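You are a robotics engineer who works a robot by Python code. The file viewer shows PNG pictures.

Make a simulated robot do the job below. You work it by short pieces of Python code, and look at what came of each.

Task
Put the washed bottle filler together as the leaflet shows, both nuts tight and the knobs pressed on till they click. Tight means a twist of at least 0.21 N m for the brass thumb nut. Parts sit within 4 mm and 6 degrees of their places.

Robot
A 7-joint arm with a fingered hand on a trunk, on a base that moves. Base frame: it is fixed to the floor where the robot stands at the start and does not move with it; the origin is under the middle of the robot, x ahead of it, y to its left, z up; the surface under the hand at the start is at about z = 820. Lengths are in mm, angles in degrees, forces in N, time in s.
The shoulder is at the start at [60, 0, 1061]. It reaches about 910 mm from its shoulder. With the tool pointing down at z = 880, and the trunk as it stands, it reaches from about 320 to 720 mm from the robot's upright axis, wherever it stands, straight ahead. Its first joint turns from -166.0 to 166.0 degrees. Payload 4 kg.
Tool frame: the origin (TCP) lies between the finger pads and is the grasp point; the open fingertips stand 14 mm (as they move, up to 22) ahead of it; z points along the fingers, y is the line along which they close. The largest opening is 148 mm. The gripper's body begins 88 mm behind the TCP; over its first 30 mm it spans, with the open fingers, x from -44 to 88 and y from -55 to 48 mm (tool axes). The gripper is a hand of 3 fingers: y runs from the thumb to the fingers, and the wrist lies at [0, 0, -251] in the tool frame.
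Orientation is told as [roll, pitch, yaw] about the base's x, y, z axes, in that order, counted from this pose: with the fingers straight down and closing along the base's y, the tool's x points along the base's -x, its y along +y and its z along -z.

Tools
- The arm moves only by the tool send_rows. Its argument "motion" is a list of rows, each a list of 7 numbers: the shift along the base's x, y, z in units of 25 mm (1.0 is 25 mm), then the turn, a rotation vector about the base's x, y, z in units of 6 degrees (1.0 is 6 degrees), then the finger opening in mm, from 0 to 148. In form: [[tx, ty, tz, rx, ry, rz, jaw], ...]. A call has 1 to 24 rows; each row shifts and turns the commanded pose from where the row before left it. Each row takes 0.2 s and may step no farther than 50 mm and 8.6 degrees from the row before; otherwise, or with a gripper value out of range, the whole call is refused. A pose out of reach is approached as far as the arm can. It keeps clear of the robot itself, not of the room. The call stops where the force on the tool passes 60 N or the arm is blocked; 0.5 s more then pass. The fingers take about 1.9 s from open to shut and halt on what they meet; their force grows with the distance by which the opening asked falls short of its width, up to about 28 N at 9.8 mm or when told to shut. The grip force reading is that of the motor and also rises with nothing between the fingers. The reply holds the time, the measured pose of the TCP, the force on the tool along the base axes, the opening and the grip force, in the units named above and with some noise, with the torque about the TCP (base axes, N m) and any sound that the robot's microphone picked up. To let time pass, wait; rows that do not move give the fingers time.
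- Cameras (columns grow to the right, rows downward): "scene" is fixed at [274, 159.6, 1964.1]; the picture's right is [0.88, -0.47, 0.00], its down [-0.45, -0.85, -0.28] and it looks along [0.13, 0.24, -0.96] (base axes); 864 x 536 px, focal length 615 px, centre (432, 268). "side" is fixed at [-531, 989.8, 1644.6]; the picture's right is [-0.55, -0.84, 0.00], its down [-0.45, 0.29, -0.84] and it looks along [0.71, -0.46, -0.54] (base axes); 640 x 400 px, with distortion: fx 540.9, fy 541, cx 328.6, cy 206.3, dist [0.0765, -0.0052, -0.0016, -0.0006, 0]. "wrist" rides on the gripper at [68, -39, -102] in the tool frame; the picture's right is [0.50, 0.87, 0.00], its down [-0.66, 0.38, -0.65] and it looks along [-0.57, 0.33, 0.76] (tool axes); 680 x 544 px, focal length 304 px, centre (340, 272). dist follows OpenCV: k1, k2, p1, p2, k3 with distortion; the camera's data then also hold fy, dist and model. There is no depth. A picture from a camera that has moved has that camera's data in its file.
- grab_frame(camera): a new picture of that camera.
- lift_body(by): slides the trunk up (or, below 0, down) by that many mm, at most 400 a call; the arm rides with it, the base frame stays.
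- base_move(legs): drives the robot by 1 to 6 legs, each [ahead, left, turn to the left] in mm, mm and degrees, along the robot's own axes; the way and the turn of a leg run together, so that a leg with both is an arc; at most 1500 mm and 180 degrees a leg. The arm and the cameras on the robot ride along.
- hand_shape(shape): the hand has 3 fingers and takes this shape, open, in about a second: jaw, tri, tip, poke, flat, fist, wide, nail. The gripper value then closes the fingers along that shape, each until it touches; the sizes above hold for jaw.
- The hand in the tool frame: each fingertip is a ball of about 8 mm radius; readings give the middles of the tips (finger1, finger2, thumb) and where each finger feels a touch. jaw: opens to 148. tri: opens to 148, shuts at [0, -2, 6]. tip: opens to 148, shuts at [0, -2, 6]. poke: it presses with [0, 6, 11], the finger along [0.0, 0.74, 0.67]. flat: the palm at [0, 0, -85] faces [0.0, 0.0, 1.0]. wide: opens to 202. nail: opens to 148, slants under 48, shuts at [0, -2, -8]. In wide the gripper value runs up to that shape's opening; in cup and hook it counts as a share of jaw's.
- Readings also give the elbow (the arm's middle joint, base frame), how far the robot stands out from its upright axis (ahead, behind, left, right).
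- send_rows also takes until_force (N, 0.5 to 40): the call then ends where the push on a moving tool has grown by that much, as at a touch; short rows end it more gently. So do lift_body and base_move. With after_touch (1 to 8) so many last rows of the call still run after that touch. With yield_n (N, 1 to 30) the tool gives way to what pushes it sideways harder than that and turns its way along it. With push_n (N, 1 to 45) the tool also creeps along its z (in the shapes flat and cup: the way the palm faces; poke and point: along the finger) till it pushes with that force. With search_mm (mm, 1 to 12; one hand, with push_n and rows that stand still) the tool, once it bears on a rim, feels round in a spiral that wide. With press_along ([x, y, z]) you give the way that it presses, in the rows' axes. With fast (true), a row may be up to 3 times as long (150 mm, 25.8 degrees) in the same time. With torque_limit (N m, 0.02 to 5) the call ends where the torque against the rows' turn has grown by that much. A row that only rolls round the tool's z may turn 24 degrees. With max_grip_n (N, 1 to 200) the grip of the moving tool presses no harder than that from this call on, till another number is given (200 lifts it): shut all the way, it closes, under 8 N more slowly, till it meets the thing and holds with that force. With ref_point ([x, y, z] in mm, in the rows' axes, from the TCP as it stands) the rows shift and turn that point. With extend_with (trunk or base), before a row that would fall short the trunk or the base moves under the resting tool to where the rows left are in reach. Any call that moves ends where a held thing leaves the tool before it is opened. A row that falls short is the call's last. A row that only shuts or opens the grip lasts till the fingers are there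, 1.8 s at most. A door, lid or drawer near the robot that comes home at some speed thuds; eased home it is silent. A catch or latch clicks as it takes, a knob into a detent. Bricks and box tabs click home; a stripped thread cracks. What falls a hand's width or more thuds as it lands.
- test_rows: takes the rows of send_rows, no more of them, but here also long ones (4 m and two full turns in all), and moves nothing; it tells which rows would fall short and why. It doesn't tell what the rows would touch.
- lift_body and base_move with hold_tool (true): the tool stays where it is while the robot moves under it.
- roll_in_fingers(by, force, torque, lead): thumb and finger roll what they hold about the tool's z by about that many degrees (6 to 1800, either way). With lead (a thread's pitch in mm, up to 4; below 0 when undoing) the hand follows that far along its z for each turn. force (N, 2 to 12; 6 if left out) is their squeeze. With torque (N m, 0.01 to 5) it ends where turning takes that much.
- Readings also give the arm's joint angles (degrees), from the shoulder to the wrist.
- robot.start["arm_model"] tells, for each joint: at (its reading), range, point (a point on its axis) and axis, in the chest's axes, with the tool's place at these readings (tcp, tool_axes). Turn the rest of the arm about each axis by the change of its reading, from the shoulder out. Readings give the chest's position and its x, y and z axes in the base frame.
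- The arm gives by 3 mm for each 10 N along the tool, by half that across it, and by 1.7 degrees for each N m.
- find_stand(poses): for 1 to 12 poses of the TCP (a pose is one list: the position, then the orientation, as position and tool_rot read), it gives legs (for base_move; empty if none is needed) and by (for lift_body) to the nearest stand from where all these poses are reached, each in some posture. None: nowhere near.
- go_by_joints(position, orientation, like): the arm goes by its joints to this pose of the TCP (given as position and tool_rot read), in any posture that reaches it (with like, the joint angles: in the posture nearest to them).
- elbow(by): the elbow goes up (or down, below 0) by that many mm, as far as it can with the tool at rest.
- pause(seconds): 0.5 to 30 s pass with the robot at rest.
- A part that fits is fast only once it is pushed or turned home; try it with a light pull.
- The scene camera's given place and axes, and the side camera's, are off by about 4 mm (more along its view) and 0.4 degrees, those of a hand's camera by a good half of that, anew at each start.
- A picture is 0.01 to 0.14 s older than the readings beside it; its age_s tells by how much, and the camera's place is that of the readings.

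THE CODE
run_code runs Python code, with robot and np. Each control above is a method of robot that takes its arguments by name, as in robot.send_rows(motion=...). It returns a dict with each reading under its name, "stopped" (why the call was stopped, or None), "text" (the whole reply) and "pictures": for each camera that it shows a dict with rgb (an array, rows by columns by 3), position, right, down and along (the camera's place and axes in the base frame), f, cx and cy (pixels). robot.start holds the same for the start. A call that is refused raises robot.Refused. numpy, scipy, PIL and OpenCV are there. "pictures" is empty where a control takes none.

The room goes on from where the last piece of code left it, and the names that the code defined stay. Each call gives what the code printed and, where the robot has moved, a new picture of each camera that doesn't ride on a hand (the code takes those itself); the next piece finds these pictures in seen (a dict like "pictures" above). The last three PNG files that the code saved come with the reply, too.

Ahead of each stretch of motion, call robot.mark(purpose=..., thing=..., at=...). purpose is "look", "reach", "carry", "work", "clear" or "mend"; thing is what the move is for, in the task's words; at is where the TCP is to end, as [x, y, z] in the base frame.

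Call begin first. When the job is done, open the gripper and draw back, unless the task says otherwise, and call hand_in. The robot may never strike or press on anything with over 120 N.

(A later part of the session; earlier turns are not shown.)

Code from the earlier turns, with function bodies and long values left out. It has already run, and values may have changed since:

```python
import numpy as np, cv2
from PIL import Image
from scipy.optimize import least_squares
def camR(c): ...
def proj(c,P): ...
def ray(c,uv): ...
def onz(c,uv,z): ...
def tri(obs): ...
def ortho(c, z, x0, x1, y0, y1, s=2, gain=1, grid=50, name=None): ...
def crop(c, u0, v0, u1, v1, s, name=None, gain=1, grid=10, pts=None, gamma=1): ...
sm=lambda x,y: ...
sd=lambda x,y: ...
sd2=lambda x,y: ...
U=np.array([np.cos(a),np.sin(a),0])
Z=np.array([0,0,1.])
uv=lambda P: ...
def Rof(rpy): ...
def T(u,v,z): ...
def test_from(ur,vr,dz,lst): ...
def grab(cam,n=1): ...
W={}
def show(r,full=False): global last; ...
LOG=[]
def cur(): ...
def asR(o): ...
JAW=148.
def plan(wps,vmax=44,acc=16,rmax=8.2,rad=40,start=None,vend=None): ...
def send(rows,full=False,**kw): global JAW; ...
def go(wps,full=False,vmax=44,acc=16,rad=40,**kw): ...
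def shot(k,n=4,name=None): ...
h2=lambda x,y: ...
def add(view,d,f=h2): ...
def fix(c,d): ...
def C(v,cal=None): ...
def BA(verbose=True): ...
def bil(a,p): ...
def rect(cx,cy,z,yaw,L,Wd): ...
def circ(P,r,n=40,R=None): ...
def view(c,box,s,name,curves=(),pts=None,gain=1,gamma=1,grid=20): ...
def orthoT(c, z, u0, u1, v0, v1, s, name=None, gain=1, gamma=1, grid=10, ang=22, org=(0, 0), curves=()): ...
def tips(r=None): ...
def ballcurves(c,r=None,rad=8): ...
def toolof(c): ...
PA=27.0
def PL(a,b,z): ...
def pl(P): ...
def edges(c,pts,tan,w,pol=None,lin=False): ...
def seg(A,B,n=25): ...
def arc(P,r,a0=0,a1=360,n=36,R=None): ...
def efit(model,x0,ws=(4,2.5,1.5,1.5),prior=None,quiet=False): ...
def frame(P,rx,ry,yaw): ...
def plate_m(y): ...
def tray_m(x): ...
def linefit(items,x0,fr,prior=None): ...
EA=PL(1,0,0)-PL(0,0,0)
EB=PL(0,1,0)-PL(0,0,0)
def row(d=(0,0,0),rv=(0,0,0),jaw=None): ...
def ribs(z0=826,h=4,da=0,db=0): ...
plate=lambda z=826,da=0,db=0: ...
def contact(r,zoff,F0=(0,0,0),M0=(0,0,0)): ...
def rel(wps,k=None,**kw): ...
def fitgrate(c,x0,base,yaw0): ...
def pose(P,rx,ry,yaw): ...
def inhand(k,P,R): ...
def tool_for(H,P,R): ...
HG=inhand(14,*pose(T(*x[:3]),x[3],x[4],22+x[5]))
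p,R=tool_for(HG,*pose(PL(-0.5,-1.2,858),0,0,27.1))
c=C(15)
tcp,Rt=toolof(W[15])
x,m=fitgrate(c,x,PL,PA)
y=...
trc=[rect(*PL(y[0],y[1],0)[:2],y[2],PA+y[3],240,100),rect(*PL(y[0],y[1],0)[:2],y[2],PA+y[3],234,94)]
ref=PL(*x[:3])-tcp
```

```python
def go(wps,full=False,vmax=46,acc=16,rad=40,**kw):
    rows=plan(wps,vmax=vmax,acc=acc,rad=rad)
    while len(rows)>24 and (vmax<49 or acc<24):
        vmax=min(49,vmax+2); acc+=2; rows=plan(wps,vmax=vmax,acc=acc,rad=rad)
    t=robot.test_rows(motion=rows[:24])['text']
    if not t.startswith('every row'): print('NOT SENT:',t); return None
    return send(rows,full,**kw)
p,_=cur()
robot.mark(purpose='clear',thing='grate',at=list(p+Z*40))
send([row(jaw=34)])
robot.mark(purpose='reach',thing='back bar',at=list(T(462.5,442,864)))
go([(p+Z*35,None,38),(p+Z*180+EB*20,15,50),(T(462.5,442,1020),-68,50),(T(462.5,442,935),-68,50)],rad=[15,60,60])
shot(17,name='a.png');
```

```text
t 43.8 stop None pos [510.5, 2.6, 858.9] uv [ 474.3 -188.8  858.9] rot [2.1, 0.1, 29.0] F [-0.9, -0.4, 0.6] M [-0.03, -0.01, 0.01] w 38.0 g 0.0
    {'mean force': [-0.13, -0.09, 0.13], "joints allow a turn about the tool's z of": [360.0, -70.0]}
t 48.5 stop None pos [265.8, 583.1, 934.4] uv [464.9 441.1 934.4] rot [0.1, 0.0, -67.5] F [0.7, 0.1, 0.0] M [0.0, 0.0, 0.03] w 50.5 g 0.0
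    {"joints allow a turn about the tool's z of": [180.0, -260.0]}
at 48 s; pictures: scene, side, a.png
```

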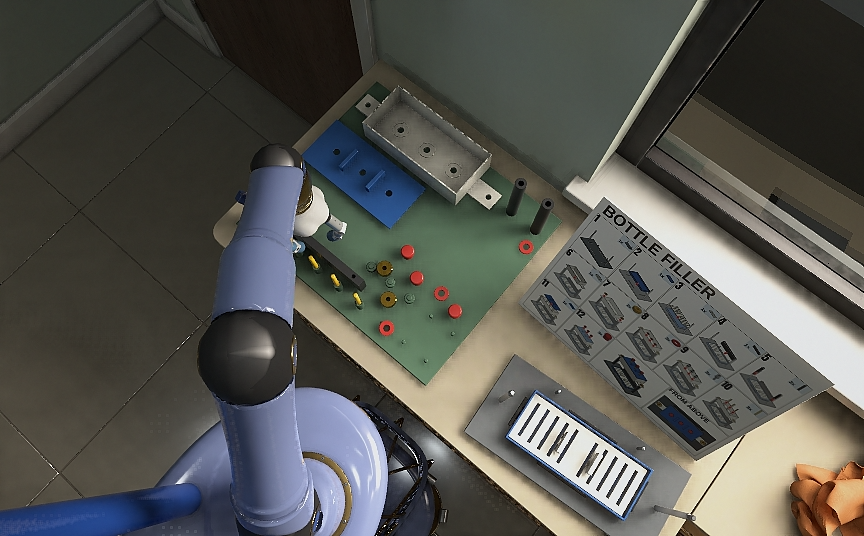

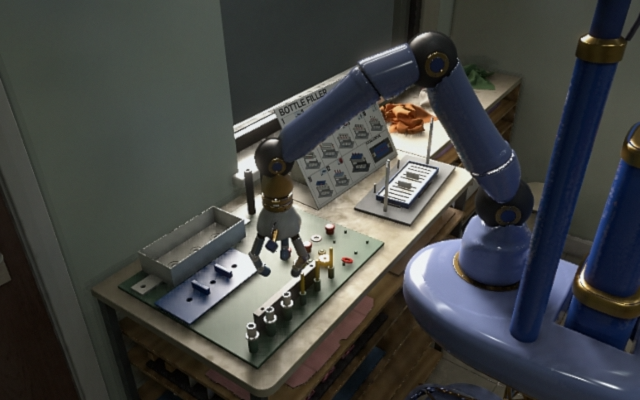

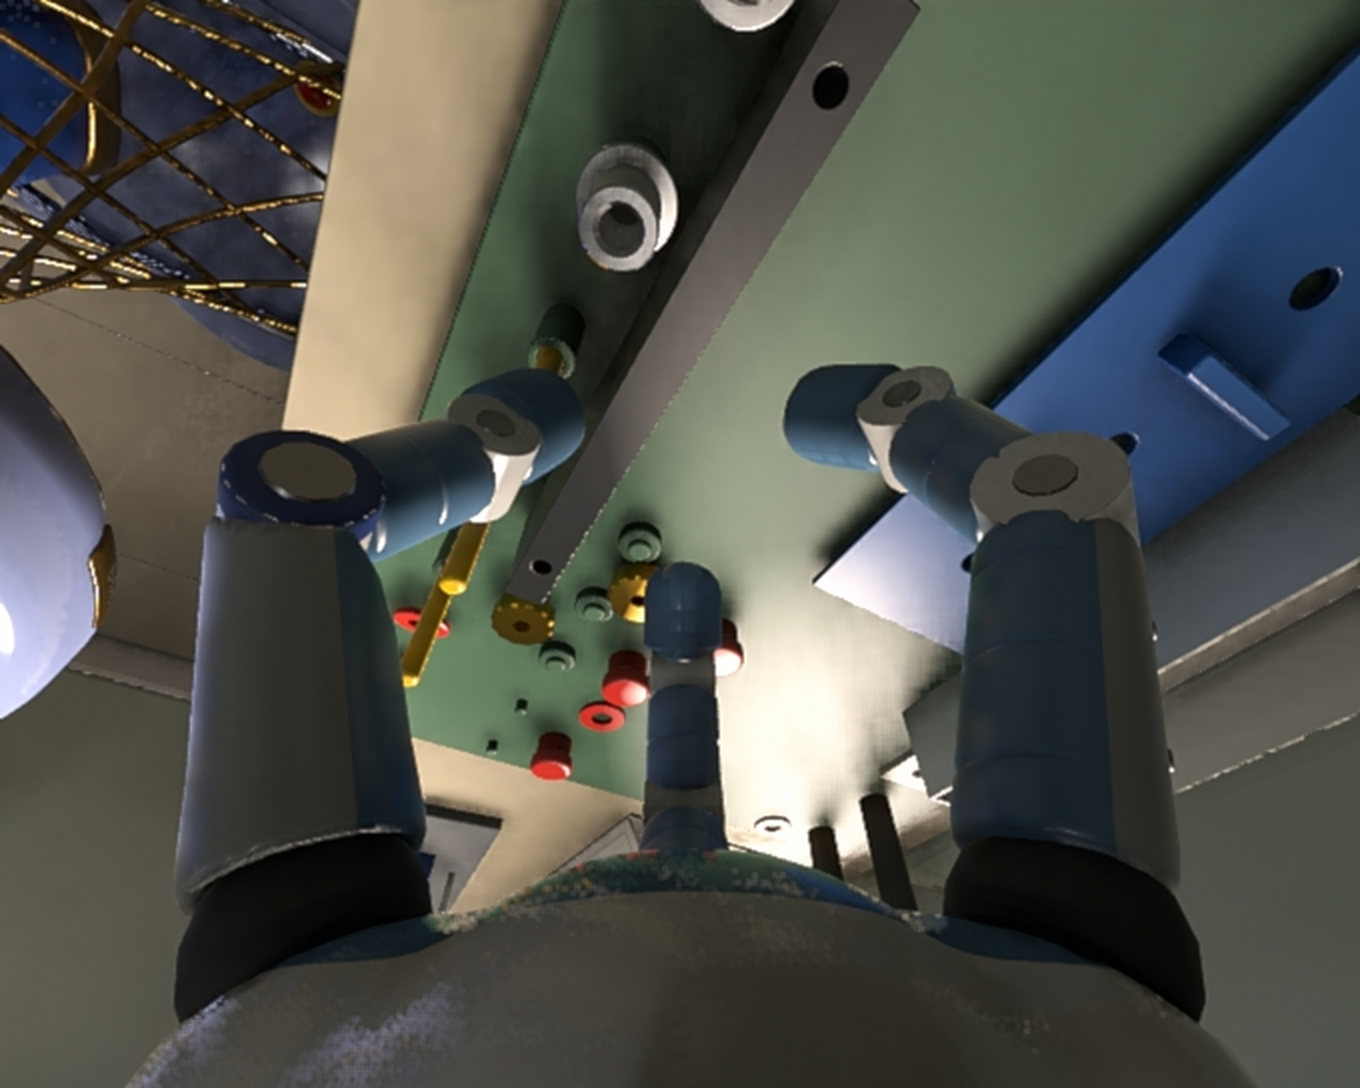

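```python
c=C(17); tcp,Rt=toolof(W[17]); print(uv(tcp))
def bar_m(c,base,yaw0,rng=(-55,100)):
    def m(x):
        f=frame(base(*x[:3]),x[3],x[4],yaw0+x[5]); R=pose(0,x[3],x[4],yaw0+x[5])[1]
        return [(c,seg(f(8,-98),f(8,98),50)),(c,seg(f(-8,-98),f(-8,98),50)),(c,arc(f(0,85),x[6],R=R)),(c,arc(f(0,-85),x[6],R=R,n=24))]
    return m
print(uv(onz(c,h2(830,86),868)),uv(onz(c,h2(541,567),868)))
m=bar_m(c,T,22); x=efit(m,[457,432.6,868,0,0,0,3.9],prior=[5,5,5,.05,.05,2,1])
orthoT(c,x[2],400,490,320,550,7,'a.png',gamma=0.7,curves=[q[1][0] for q in m(x)])
for n,p,z in [('noz3',h2(620,228),890),('rod1 holder',h2(552,356),858),('rod2',h2(452,584),908)]: print(n,uv(onz(c,p,z)))
```

```text
[463.4 441.6 935.6]
[457. 517. 868.] [456.4 346.3 868. ]
fit [ 4.5733e+02  4.3186e+02  8.6706e+02 -6.0000e-01  1.0000e-02 -2.7000e-01
  3.9800e+00] inl 123/160 med 0.13
noz3 [428.6 472.9 890. ]
rod1 holder [427.9 421.9 858. ]
rod2 [428.  364.8 908. ]
at 48 s; pictures: a.png
```

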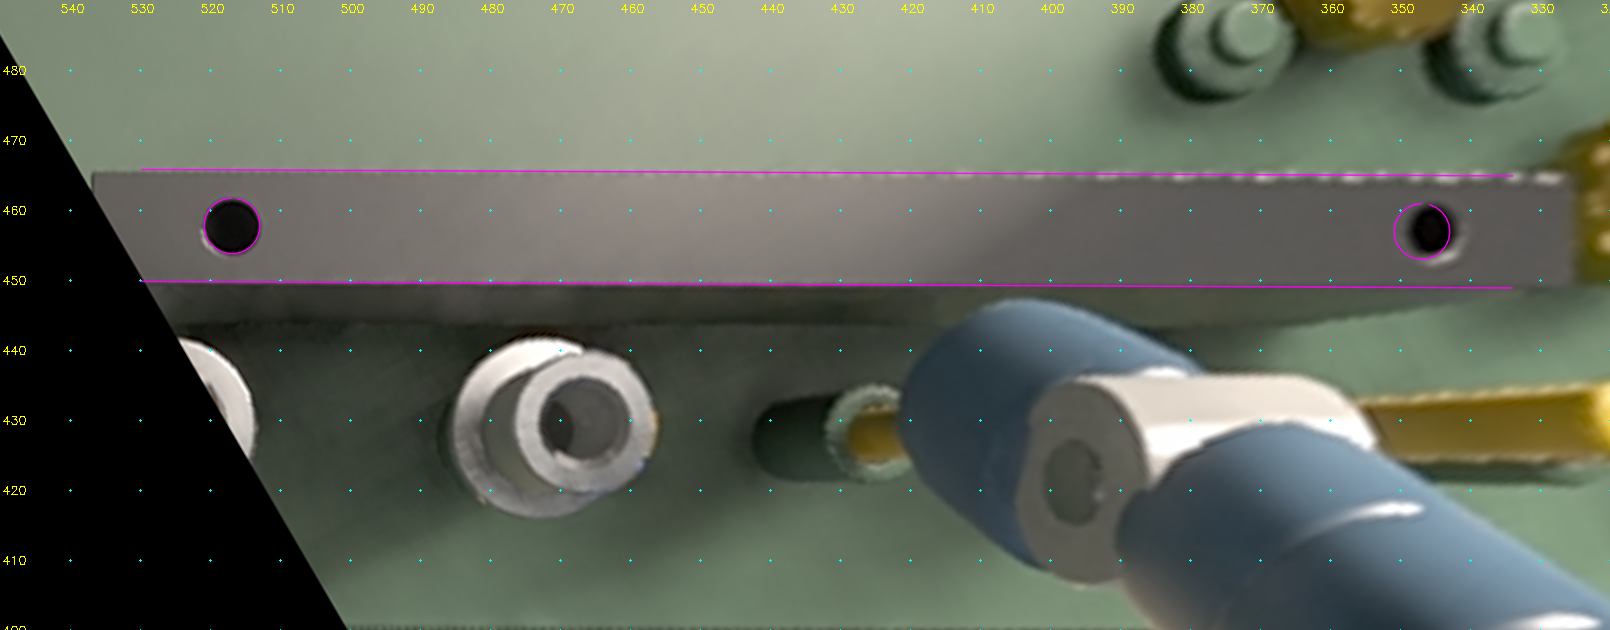

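```python
rel([(T(462.8,442,865.5),-68.2,46)],17,vmax=25,acc=10)
r=send([row(jaw=10),row(),row(),row()],max_grip_n=18,full=True)
shot(18,name='a.png');
```

```text
t 49.9 stop None pos [262.9, 585.0, 865.3] uv [462.9 443.9 865.3] rot [-0.2, -0.2, -68.5] F [1.4, -0.5, -0.5] M [-0.02, -0.01, 0.02] w 46.1 g 0.1
    {"joints allow a turn about the tool's z of": [180.0, -260.0]}
t: 52.5
position: [262.9, 585.2, 865.8]
tool_rot: [-0.1, -0.1, -68.5]
ft_force: [0.0, -0.9, -1.4]
mean force: [0.12, -0.04, -0.04]
torque: [-0.01, 0.01, 0.03]
grip_width: 46.2
grasp_force: 0.1
shape: jaw
fingertips: [[26.8, 16.1, 5.6], [-25.9, 16.1, 5.6], [0.0, -30.6, 6.3]]
joint angles: [-30.5, 32.3, 12.9, 105.4, -10.2, 43.5, 49.2]
elbow: [175.1, 354.0, 1325.5]
joints allow a turn about the tool's z of: [180.0, -260.0]
trunk travel left (down, up): [-496.0, 94.0]
robot x, y, heading: [-4.8, 161.3, 21.8]
stands out: [463.0, 338.0, 390.0, 324.0]
chest position: [-3.3, 160.2, 1060.5]
chest axes: [[0.9281, 0.3723, -0.0001], [-0.3723, 0.9281, -0.0001], [0.0, 0.0002, 1.0]]
at 52 s; pictures: scene, side, a.png
```

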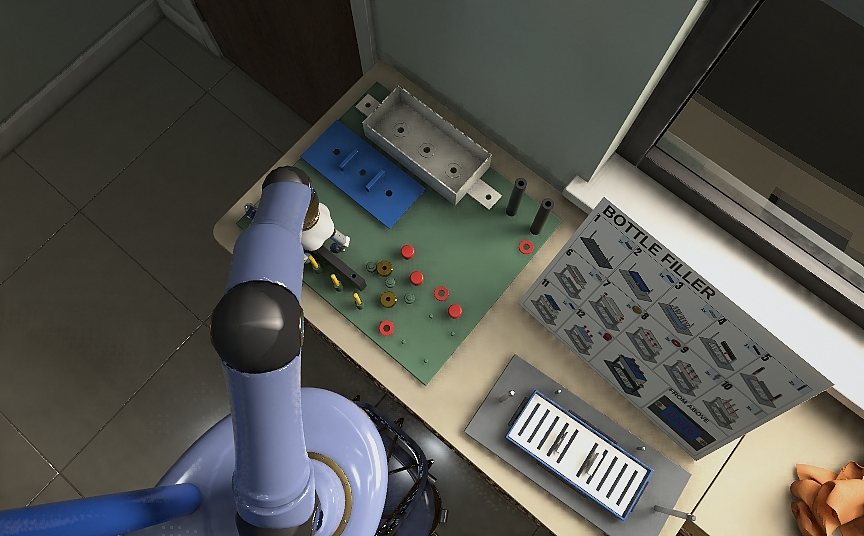

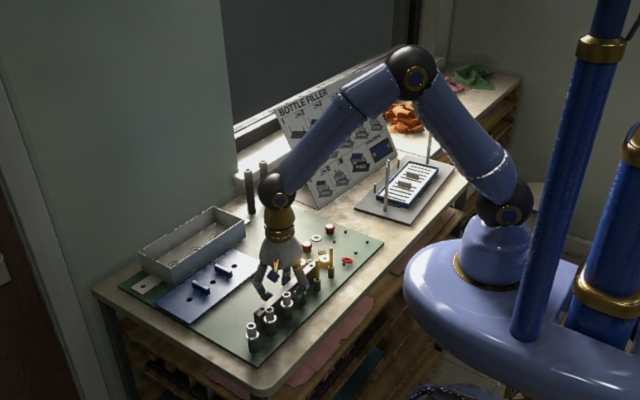

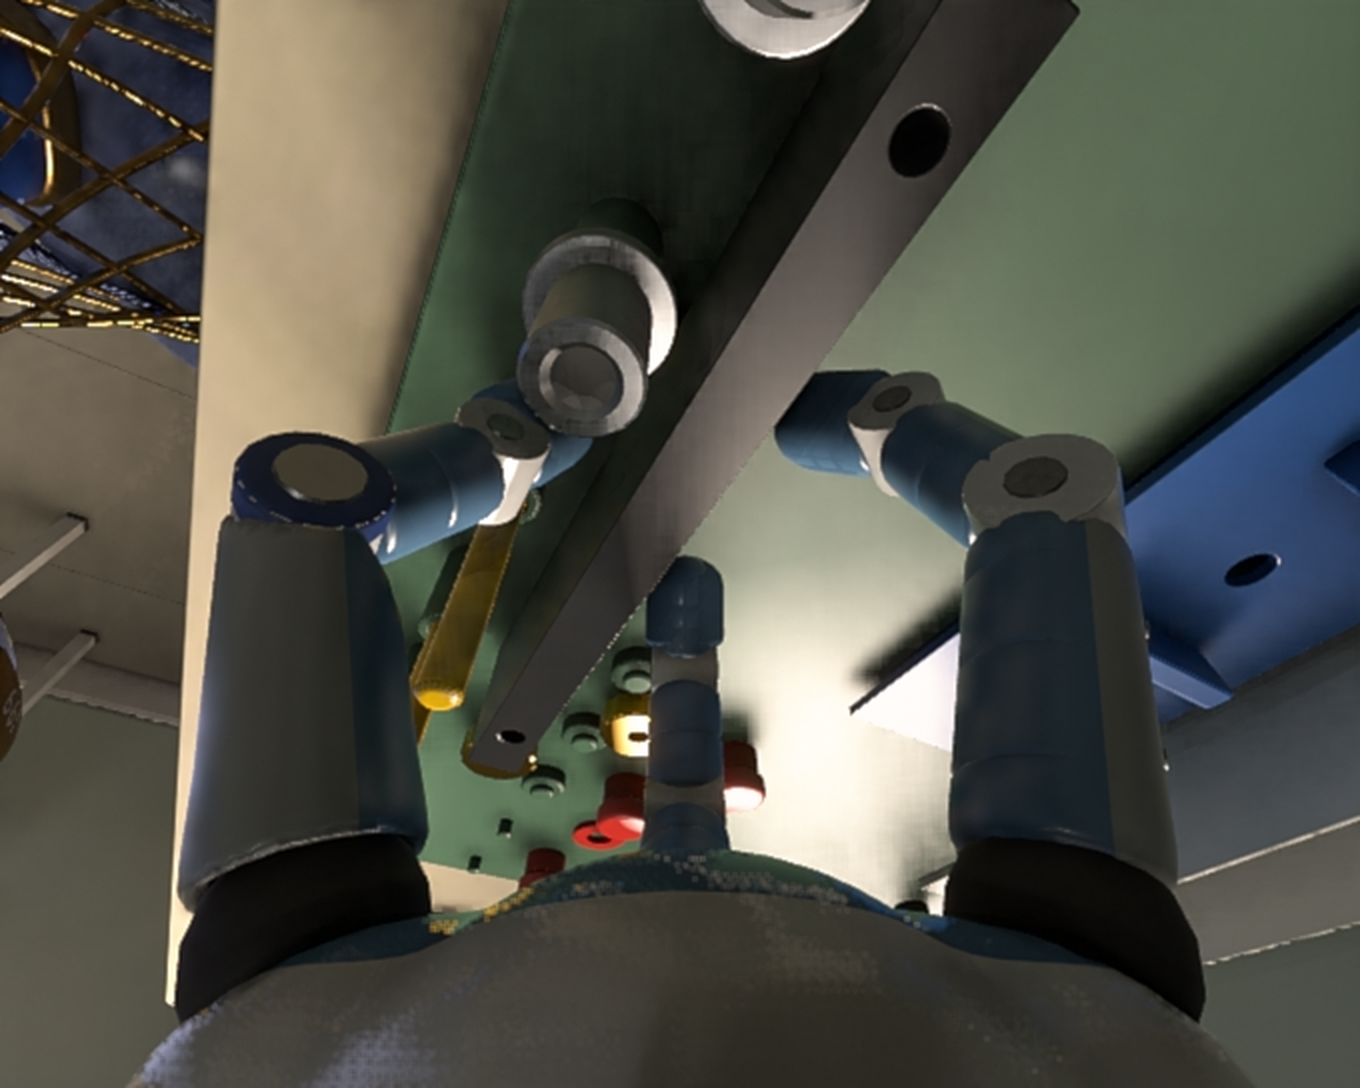

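```python
def row(d=(0,0,0),rv=(0,0,0),jaw=None): return [*(float(a)/25 for a in d),*(float(a)/6 for a in rv),jaw]
def send(rows,full=False,**kw):
    global JAW
    j=JAW; out=[]
    for q in rows:
        j=j if q[6] is None else float(q[6]); out.append([*q[:6],float(j)])
    rows=out
    for i in range(0,len(rows),24):
        r=robot.send_rows(motion=rows[i:i+24],**kw); JAW=rows[min(i+23,len(rows)-1)][6]
        LOG.append(r['text']); show(r,full)
        if r['stopped']: break
    return r
c=C(18); tcp,Rt=toolof(W[18]); print(uv(tcp))
print(uv(onz(c,h2(919,140),868.3)),uv(onz(c,h2(510,737),868.3)))
```

```text
[461.4 443.6 866.5]
[456.7 517.8 868.3] [457.  344.8 868.3]
at 52 s; pictures: none, as the robot has not moved
```

```python
r=send([row(jaw=10),row()],max_grip_n=18,full=True)
if r['grasp_force']>10:
    robot.mark(purpose='carry',thing='back bar',at=list(PL(74.5,10,868)))
    p,_=cur(); go([(p+Z*60+U*3,None)],vmax=25,acc=9,full=True)
shot(19,name='a.png');
```

```text
t: 53.8
position: [262.9, 585.2, 865.4]
tool_rot: [-0.1, -0.1, -68.5]
ft_force: [-0.2, -1.0, 0.8]
mean force: [-0.01, -0.07, 0.28]
torque: [0.01, -0.01, 0.01]
grip_width: 21.9
grasp_force: 18.6
shape: jaw
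fingertips: [[5.7, 9.2, 1.1], [-6.7, 8.7, 0.3], [-0.2, -18.7, 5.1]]
touch: [[5.1, 3.8, 3.4], [-5.0, 3.7, 4.1], [-0.7, -13.1, 5.3]]
joint angles: [-30.5, 32.4, 12.8, 105.4, -10.2, 43.5, 49.2]
elbow: [175.1, 354.0, 1325.5]
joints allow a turn about the tool's z of: [180.0, -260.0]
trunk travel left (down, up): [-496.0, 94.0]
robot x, y, heading: [-4.8, 161.3, 21.8]
stands out: [463.0, 338.0, 390.0, 324.0]
chest position: [-3.3, 160.2, 1060.5]
chest axes: [[0.9281, 0.3723, -0.0001], [-0.3723, 0.9281, -0.0002], [0.0, 0.0002, 1.0]]
t: 55.3
position: [265.8, 584.5, 926.0]
tool_rot: [-0.1, -0.1, -68.5]
ft_force: [0.3, 0.7, -0.6]
torque: [-0.01, 0.01, 0.0]
grip_width: 19.7
grasp_force: 17.7
shape: jaw
fingertips: [[6.6, 7.8, 3.2], [-6.9, 8.9, 2.0], [-0.6, -17.2, 5.6]]
touch: [[4.4, 3.2, 5.1], [-6.6, 2.8, 5.1], [0.1, -13.9, 4.9]]
joint angles: [-29.2, 26.7, 14.0, 102.2, -8.1, 52.2, 47.2]
elbow: [159.7, 327.6, 1344.5]
joints allow a turn about the tool's z of: [180.0, -260.0]
trunk travel left (down, up): [-496.0, 94.0]
robot x, y, heading: [-4.8, 161.3, 21.8]
stands out: [466.0, 338.0, 390.0, 324.0]
chest position: [-3.3, 160.3, 1060.5]
chest axes: [[0.9281, 0.3723, -0.0001], [-0.3723, 0.9281, -0.0002], [0.0, 0.0002, 1.0]]
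at 55 s; pictures: scene, side, a.png
```

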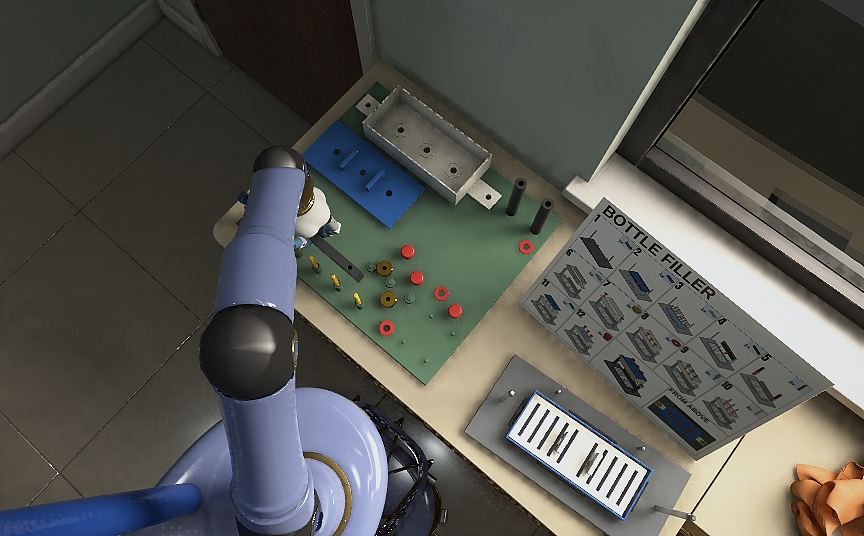

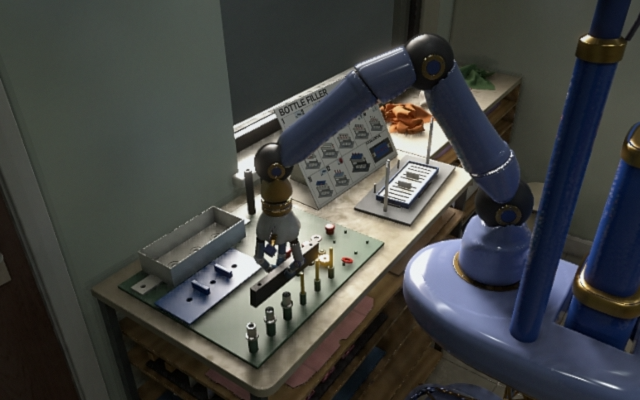

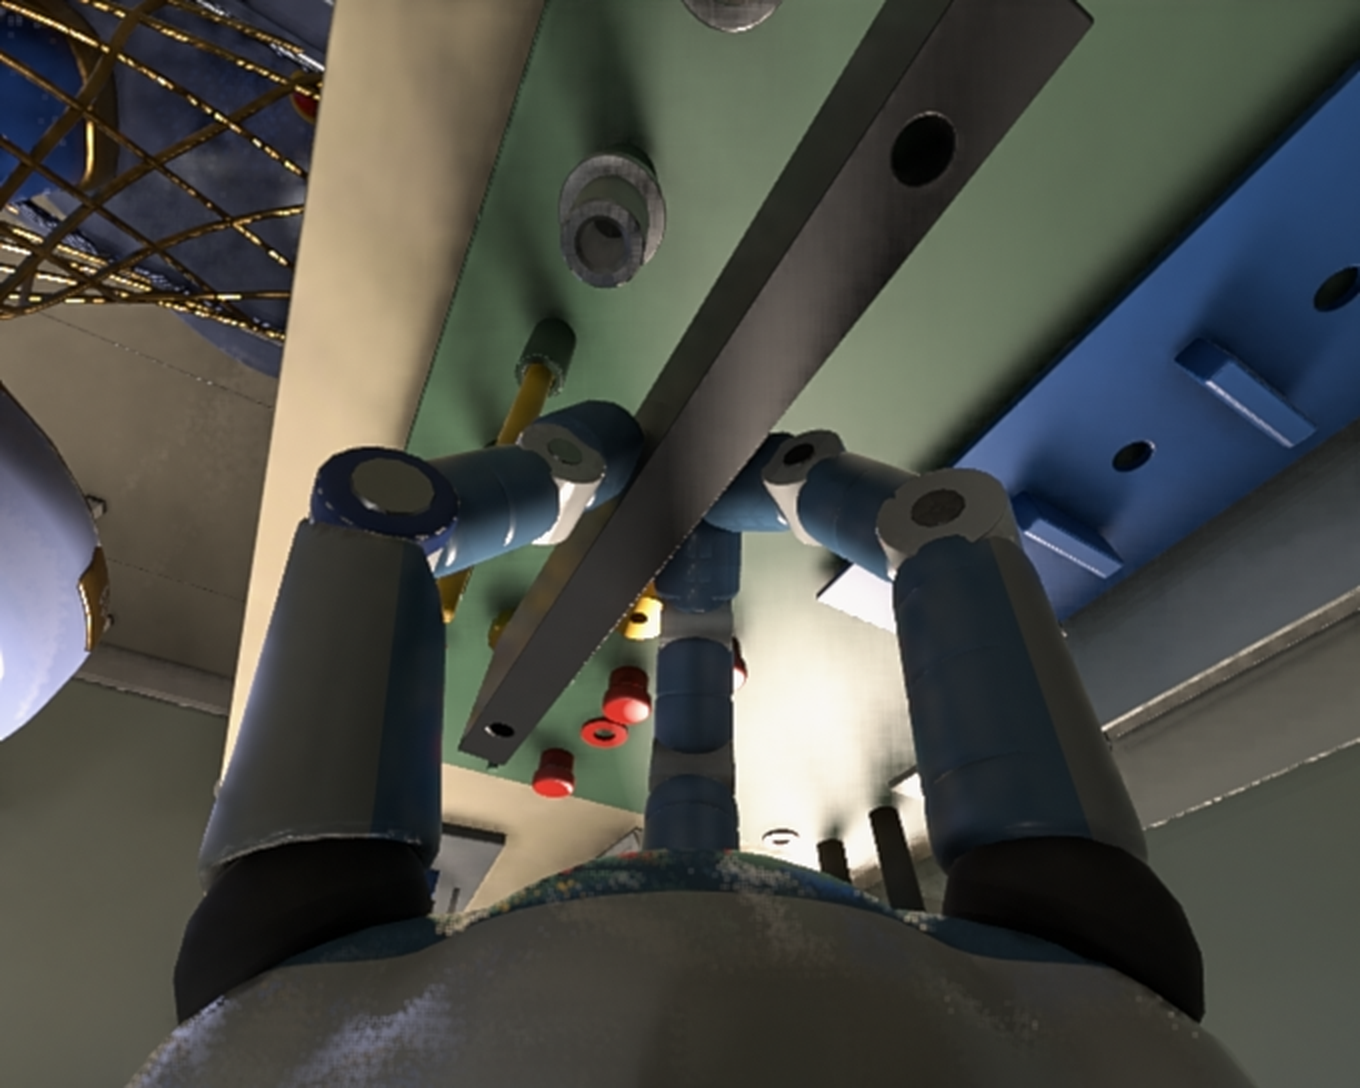

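```python
def bar_m(c,base,yaw0,Hh=45):
    def m(x):
        f=frame(base(*x[:3]),x[3],x[4],yaw0+x[5]); R=pose(0,x[3],x[4],yaw0+x[5])[1]
        return [(c,seg(f(8,-103),f(8,-10),25)),(c,seg(f(8,30),f(8,103),25)),(c,seg(f(-8,-103),f(-8,103),60)),(c,arc(f(0,85),4,R=R)),(c,arc(f(0,-85),4,R=R,n=16)),
                (c,seg(f(-8,10,-Hh),f(-8,103,-Hh),30)),(c,seg(f(-8,-105),f(8,-105),8)),(c,seg(f(4,105),f(8,105),4)),(c,seg(f(-8,-105,-2),f(-8,-105,-Hh+2),14))]
    return m
def barinit(c,base,yaw0,hL,hR,fr,bot,back,x0,Hh=45):
    def res(x):
        f=frame(base(*x[:3]),x[3],x[4],yaw0+x[5]); out=list((proj(c,[f(0,85),f(0,-85)])-[hL,hR]).ravel())
        for A,B,ps in [((-8,-90,0),(-8,90,0),fr),((-8,-90,-Hh),(-8,90,-Hh),bot),((8,-90,0),(8,90,0),back)]:
            a,b=proj(c,[f(*A),f(*B)]); n=np.array([a[1]-b[1],b[0]-a[0]]); n/=np.linalg.norm(n); out+=[(np.array(p)-a)@n for p in ps]
        return out
    s=least_squares(res,x0); print(s.x.round(2),np.round(s.fun,1)); return s.x
c=C(19); tcp,Rt=toolof(W[19]); print(uv(tcp))
x=barinit(c,T,22,h2(923,149),h2(499,730),[h2(951,0),h2(459,748)],[h2(885,0),h2(640,405)],[h2(1094,20),h2(505,765)],[460,432,928,0,0,0])
m=bar_m(c,T,22); x=efit(m,x,ws=(2.5,1.5,1.5))
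view(c,(180,0,600,400),3.5,'a.png',curves=[q[1][0] for q in m(x)],gamma=0.6)
HB=inhand(19,*pose(T(*x[:3]),x[3],x[4],22+x[5])); print(HB[0])
```

```text
[464.4 442.5 926.9]
[ 4.5809e+02  4.3114e+02  9.3026e+02  9.2000e-01 -3.1800e+00 -1.2200e+00] [-0.3 -0.2  0.7  0.4 -0.1  0.8 -0.1  0.2 -0.1 -0.2]
fit [458.49 431.09 929.54   1.04  -3.1   -1.27] inl 149/218 med 0.23
[-11.46920419  -5.85884439  -2.66178904]
at 55 s; pictures: a.png
```

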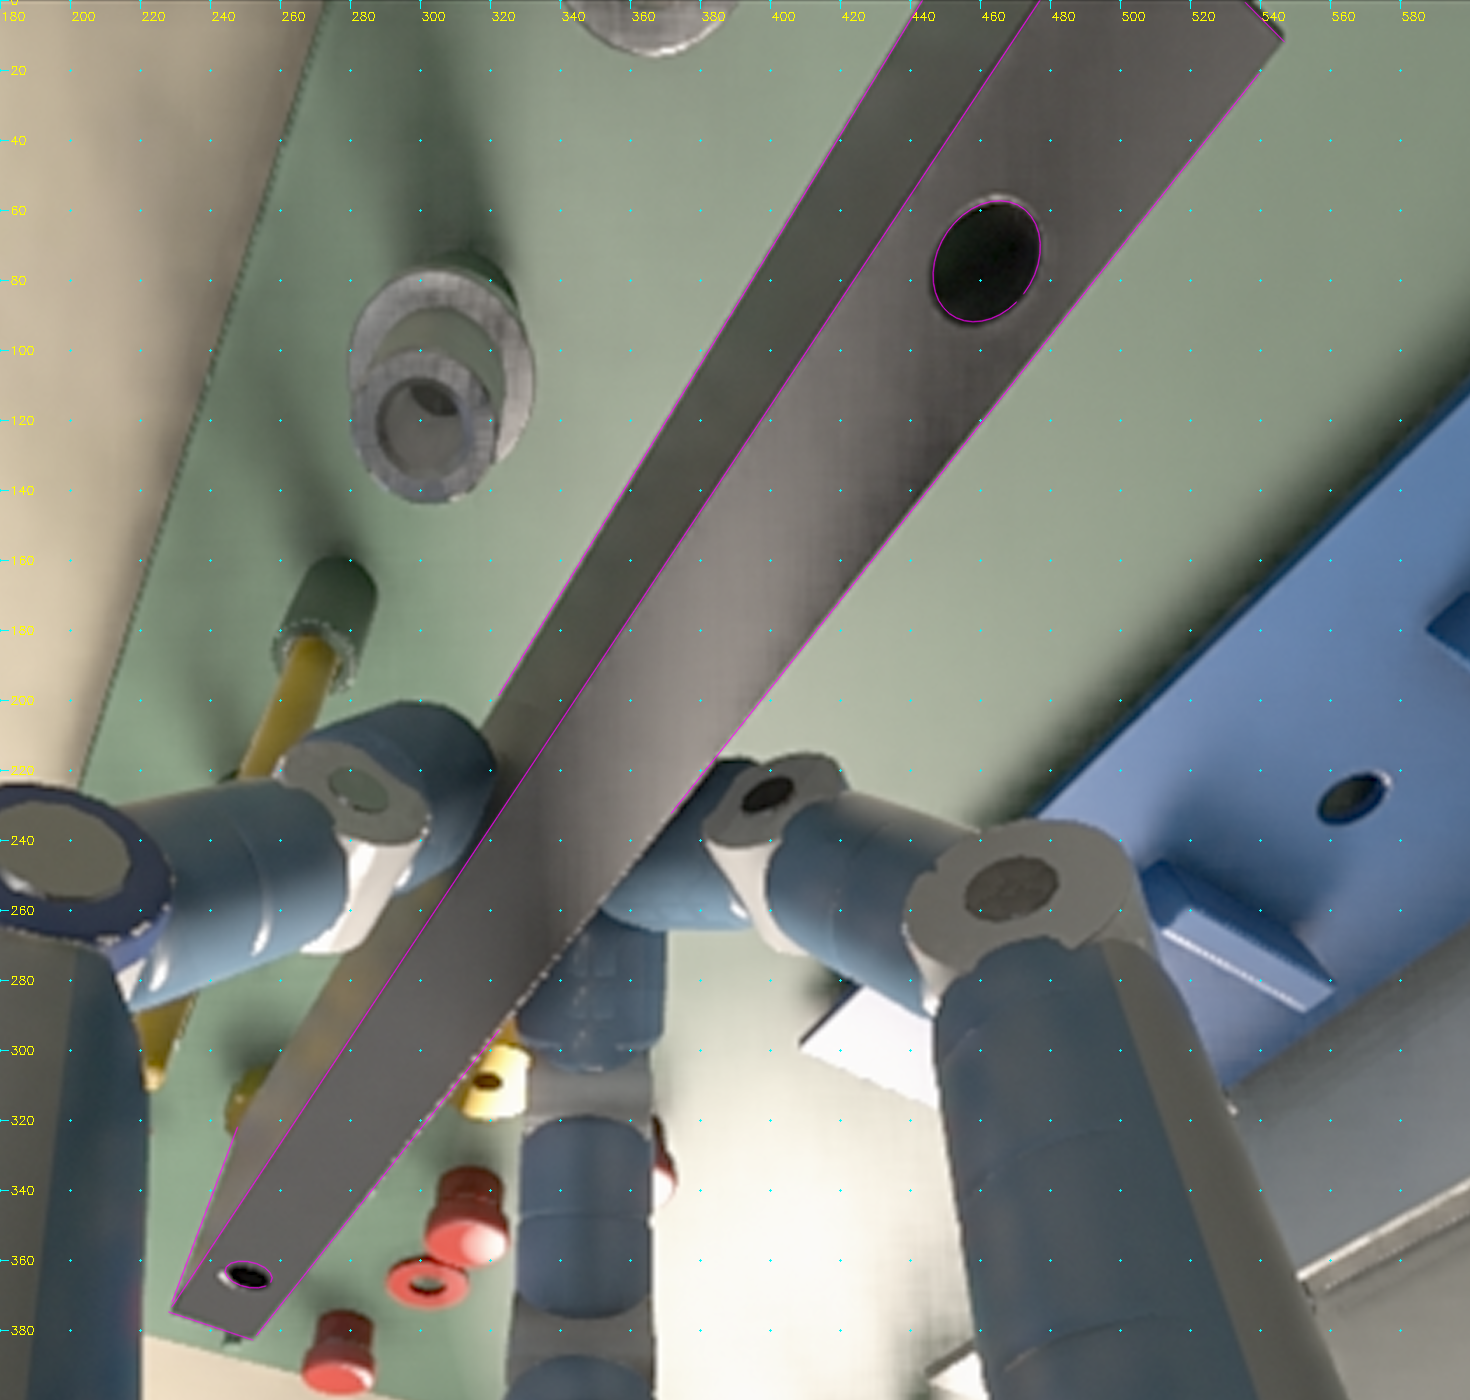

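```python
p,R=tool_for(HB,*pose(PL(69+6,0,857+45+25),0,0,27))
rel([(T(480,420,1060),None),(np.r_[p[:2],1060],R),(p,R)],19,vmax=42,acc=12,rad=[80,60])
shot(20,name='a.png');
```

```text
t 60.3 stop None pos [568.7, 78.4, 921.6] uv [ 556.7 -140.3  921.6] rot [-3.1, -1.0, -62.2] F [0.4, 0.0, -1.8] M [0.05, -0.02, 0.01] w 20.1 g 18.1
    {'touch': [[5.9, 2.9, 4.9], [-7.7, 2.1, 6.0], [0.5, -14.2, 4.7]], "joints allow a turn about the tool's z of": [250.0, -170.0]}
at 60 s; pictures: scene, side, a.png
```

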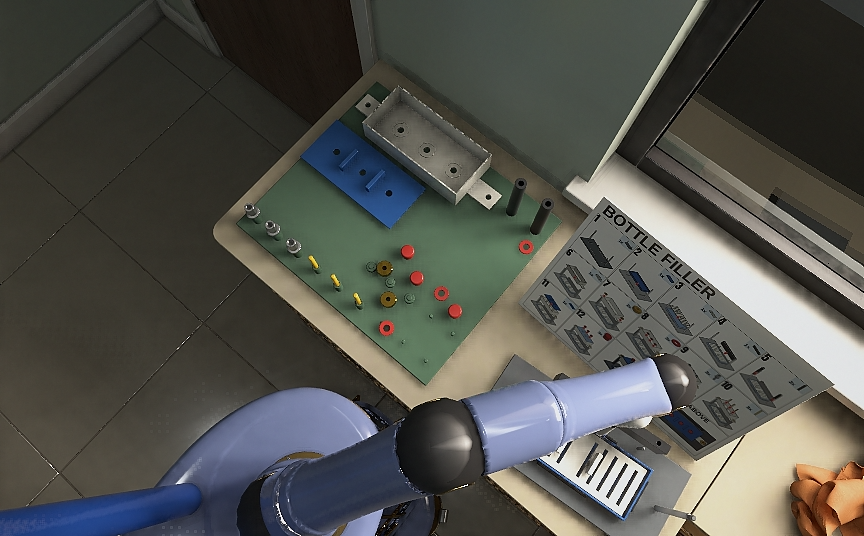

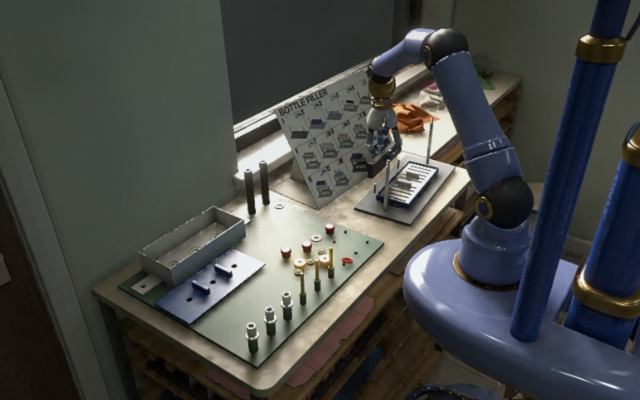

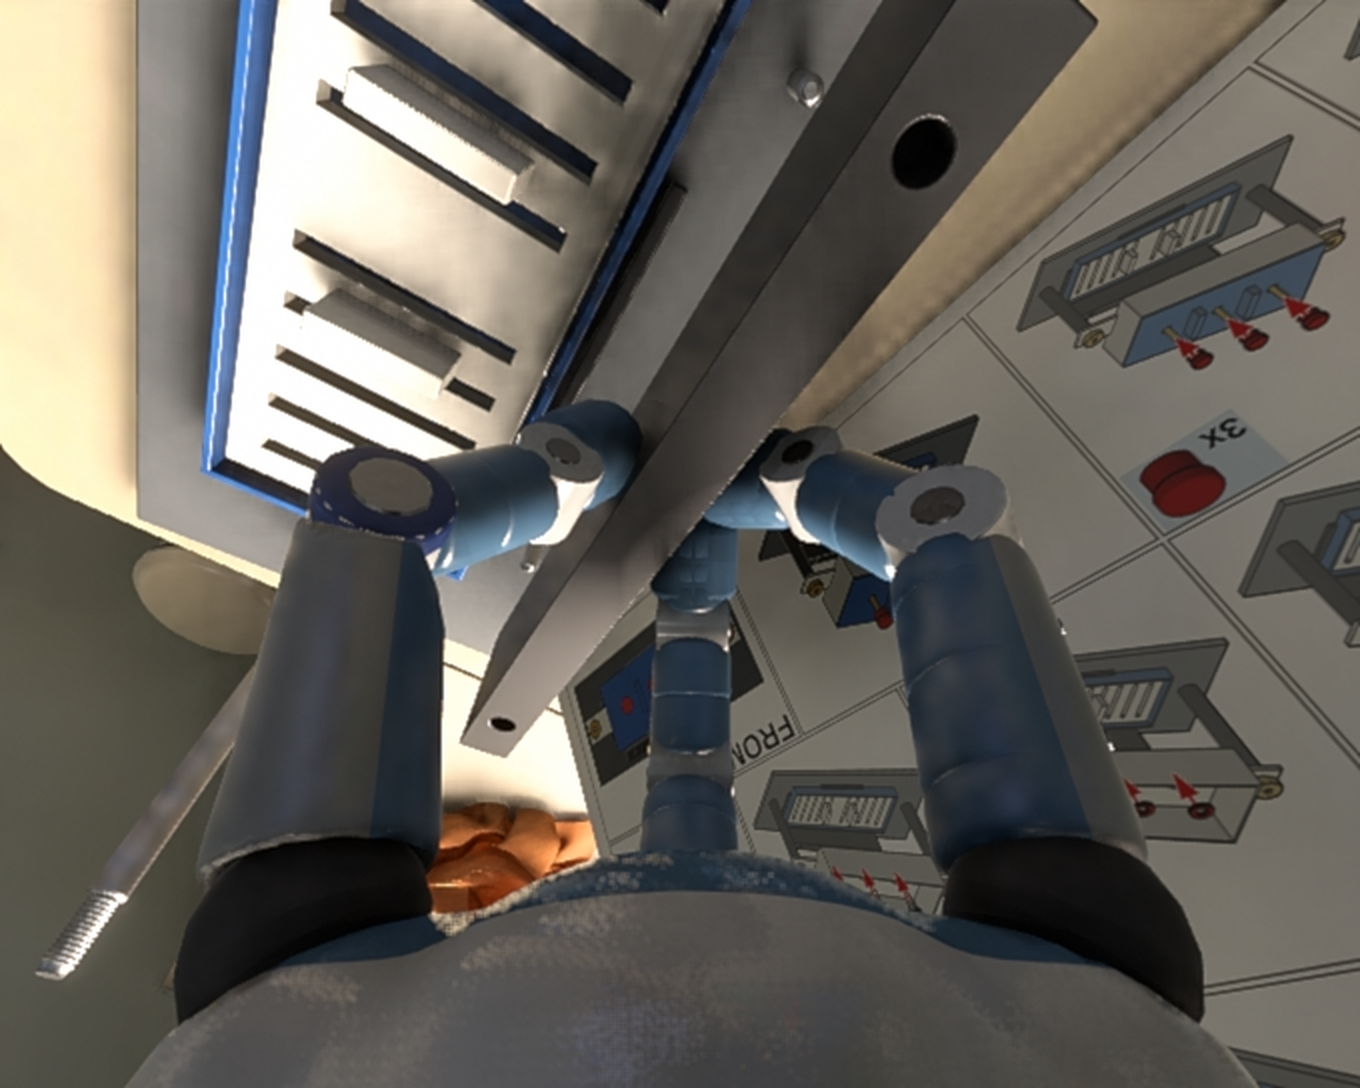

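```python
c=C(20); tcp,Rt=toolof(W[20]); print(pl(tcp))
x=barinit(c,PL,PA,h2(924,153),h2(502,723),[h2(955,0),h2(461,742)],[h2(883,0),h2(637,405)],[h2(1098,21),h2(506,757)],[75,0,926,0,0,0])
m=bar_m(c,PL,PA); x=efit(m,x,ws=(2.5,1.5,1.5))
cs=[circ(PL(69,s*85,z),r) for s in (1,-1) for z,r in ((857,1.5),(826,2.7))]
a1=view(c,(380,20,425,65),18,None,curves=cs,grid=5); a2=view(c,(245,255,290,300),18,None,curves=cs,grid=5)
Image.fromarray(np.hstack([a1,a2])).save('a.png')
view(c,(40,0,600,400),2.8,'b.png',curves=[q[1][0] for q in m(x)]+[plate(),rect(*PL(-0.5,-1.2,0)[:2],843,27.1,240,100)]+ribs(),gamma=0.7)
```

```text
[ 82.4   13.05 923.28]
[7.6680e+01 1.3300e+00 9.2601e+02 1.0400e+00 9.0000e-01 9.0000e-02] [-0.5 -0.3  0.4  0.2 -0.2  0.8 -0.   0.2 -0.3 -0.6]
fit [7.6820e+01 1.1100e+00 9.2639e+02 1.4300e+00 9.8000e-01 2.5000e-01] inl 171/218 med 0.17
at 60 s; pictures: a.png, b.png
```

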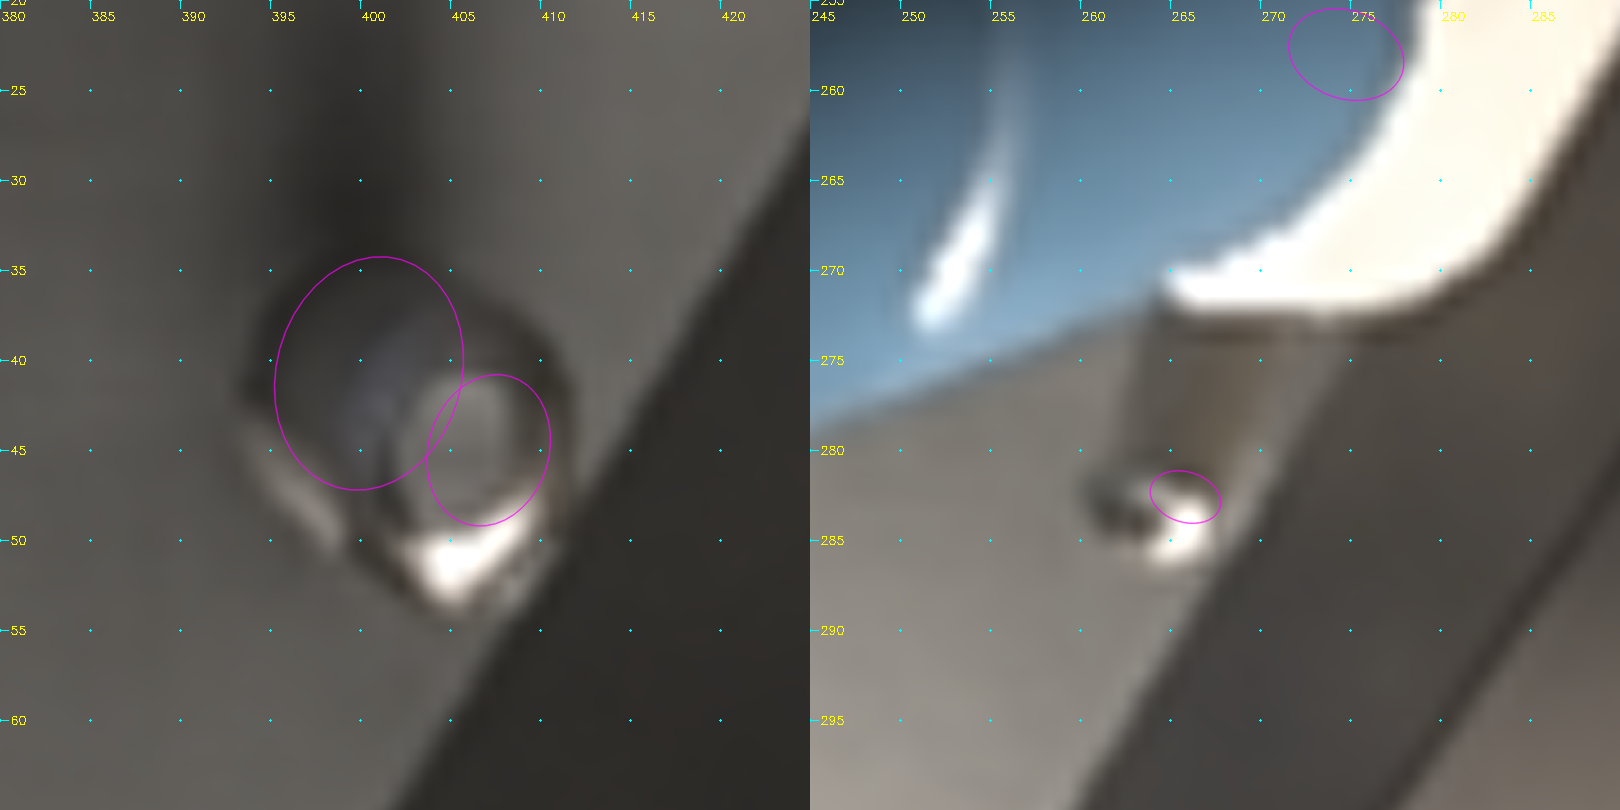

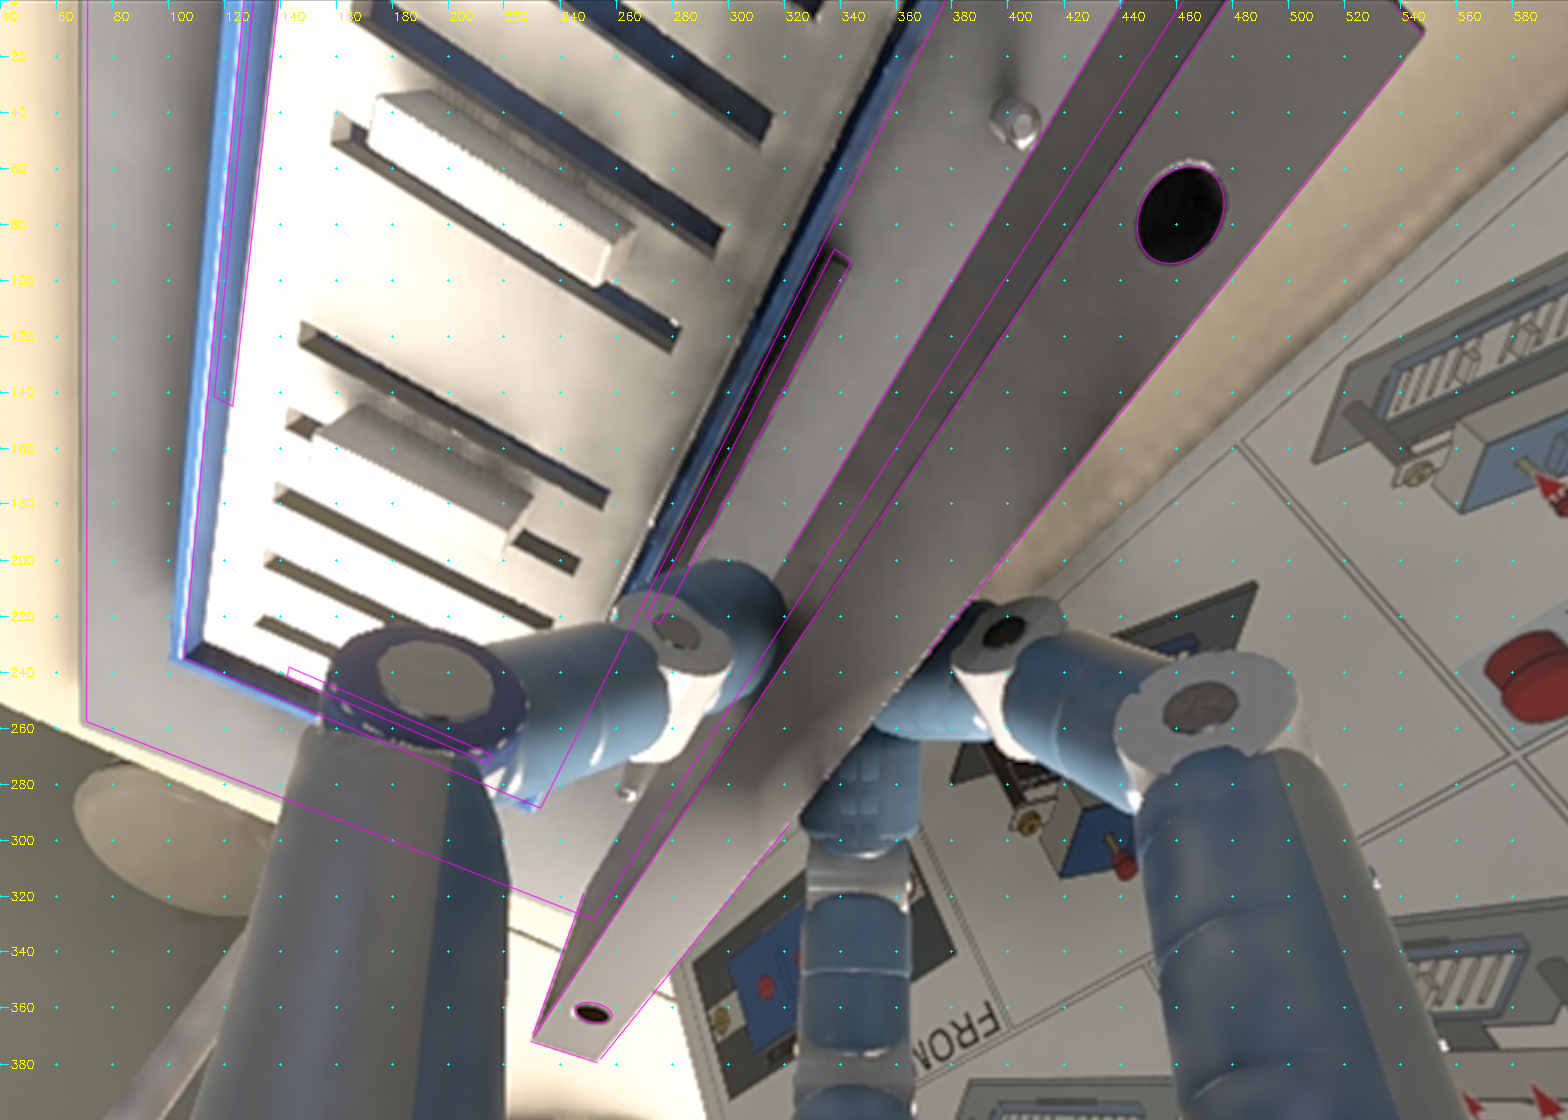

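```python
for z in (856,857,858,859): print(z,pl(onz(c,(405.5,45.3),z)),pl(onz(c,(264.2,283.3),z)))
z=858; A=onz(c,(405.5,45.3),z); B=onz(c,(264.2,283.3),z)
mid=A+(B-A)/np.linalg.norm(B-A)*85; yawp=np.degrees(np.arctan2((A-B)[1],(A-B)[0]))-90; print(pl(mid),yawp)
HB=inhand(20,*pose(PL(*x[:3]),x[3],x[4],PA+x[5]))
p,R=tool_for(HB,*pose(np.r_[mid[:2],z+45+5],0,0,yawp))
Rc=cur()[1]@toolof(W[20])[1].T
print(pl(p))
rel([(p+Z*6,Rc@R),(p,Rc@R)],20,vmax=12,acc=8,rad=3)
r=send([row(-Z*3)]*2+[row(-Z*2)]*3+[row(-Z*4)]*5+[row(-Z*2)]*5,until_force=4,full=True)
shot(21,name='a.png');
```

```text
856 [ 68.56  84.57 856.  ] [ 68.31 -87.38 856.  ]
857 [ 68.43  84.56 857.  ] [ 68.18 -86.38 857.  ]
858 [ 68.31  84.55 858.  ] [ 68.05 -85.39 858.  ]
859 [ 68.18  84.54 859.  ] [ 67.93 -84.39 859.  ]
[ 6.818e+01 -4.500e-01  8.580e+02] 26.914417558584475
[ 73.88  11.37 904.69]
t 61.2 stop None pos [562.7, 70.0, 902.3] uv [ 547.9 -145.9  902.3] rot [-2.0, -2.5, -62.5] F [0.0, -0.1, -1.9] M [0.05, -0.02, 0.01] w 20.1 g 18.0
    {'touch': [[6.0, 1.7, 6.0], [-7.3, 1.7, 5.6], [0.8, -14.0, 4.4]], "joints allow a turn about the tool's z of": [250.0, -170.0]}
t: 64.5
position: [561.7, 70.9, 868.1]
tool_rot: [-2.0, -2.5, -62.5]
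ft_force: [-0.7, -0.1, -1.7]
torque: [-0.02, 0.0, -0.01]
grip_width: 19.8
grasp_force: 17.9
shape: jaw
fingertips: [[5.5, 8.4, 2.4], [-5.3, 7.8, 2.0], [0.0, -18.2, 4.7]]
touch: [[4.1, 4.7, 4.4], [-3.7, 5.0, 4.3], [-0.2, -12.3, 5.4]]
joint angles: [27.3, 40.7, -7.7, 88.6, 2.3, 51.0, -40.2]
elbow: [298.3, 153.6, 1294.7]
joints allow a turn about the tool's z of: [250.0, -170.0]
trunk travel left (down, up): [-496.0, 94.0]
robot x, y, heading: [-4.8, 161.3, 21.8]
stands out: [555.0, 338.0, 341.0, 341.0]
chest position: [-3.1, 160.0, 1060.5]
chest axes: [[0.9281, 0.3723, -0.0001], [-0.3723, 0.9281, 0.0001], [0.0002, 0.0, 1.0]]
stopped in row 14: the force on the tool changed by as much as was asked; the commanded pose now lies on the row's line, as far along as the tool got
at 65 s; pictures: scene, side, a.png
```

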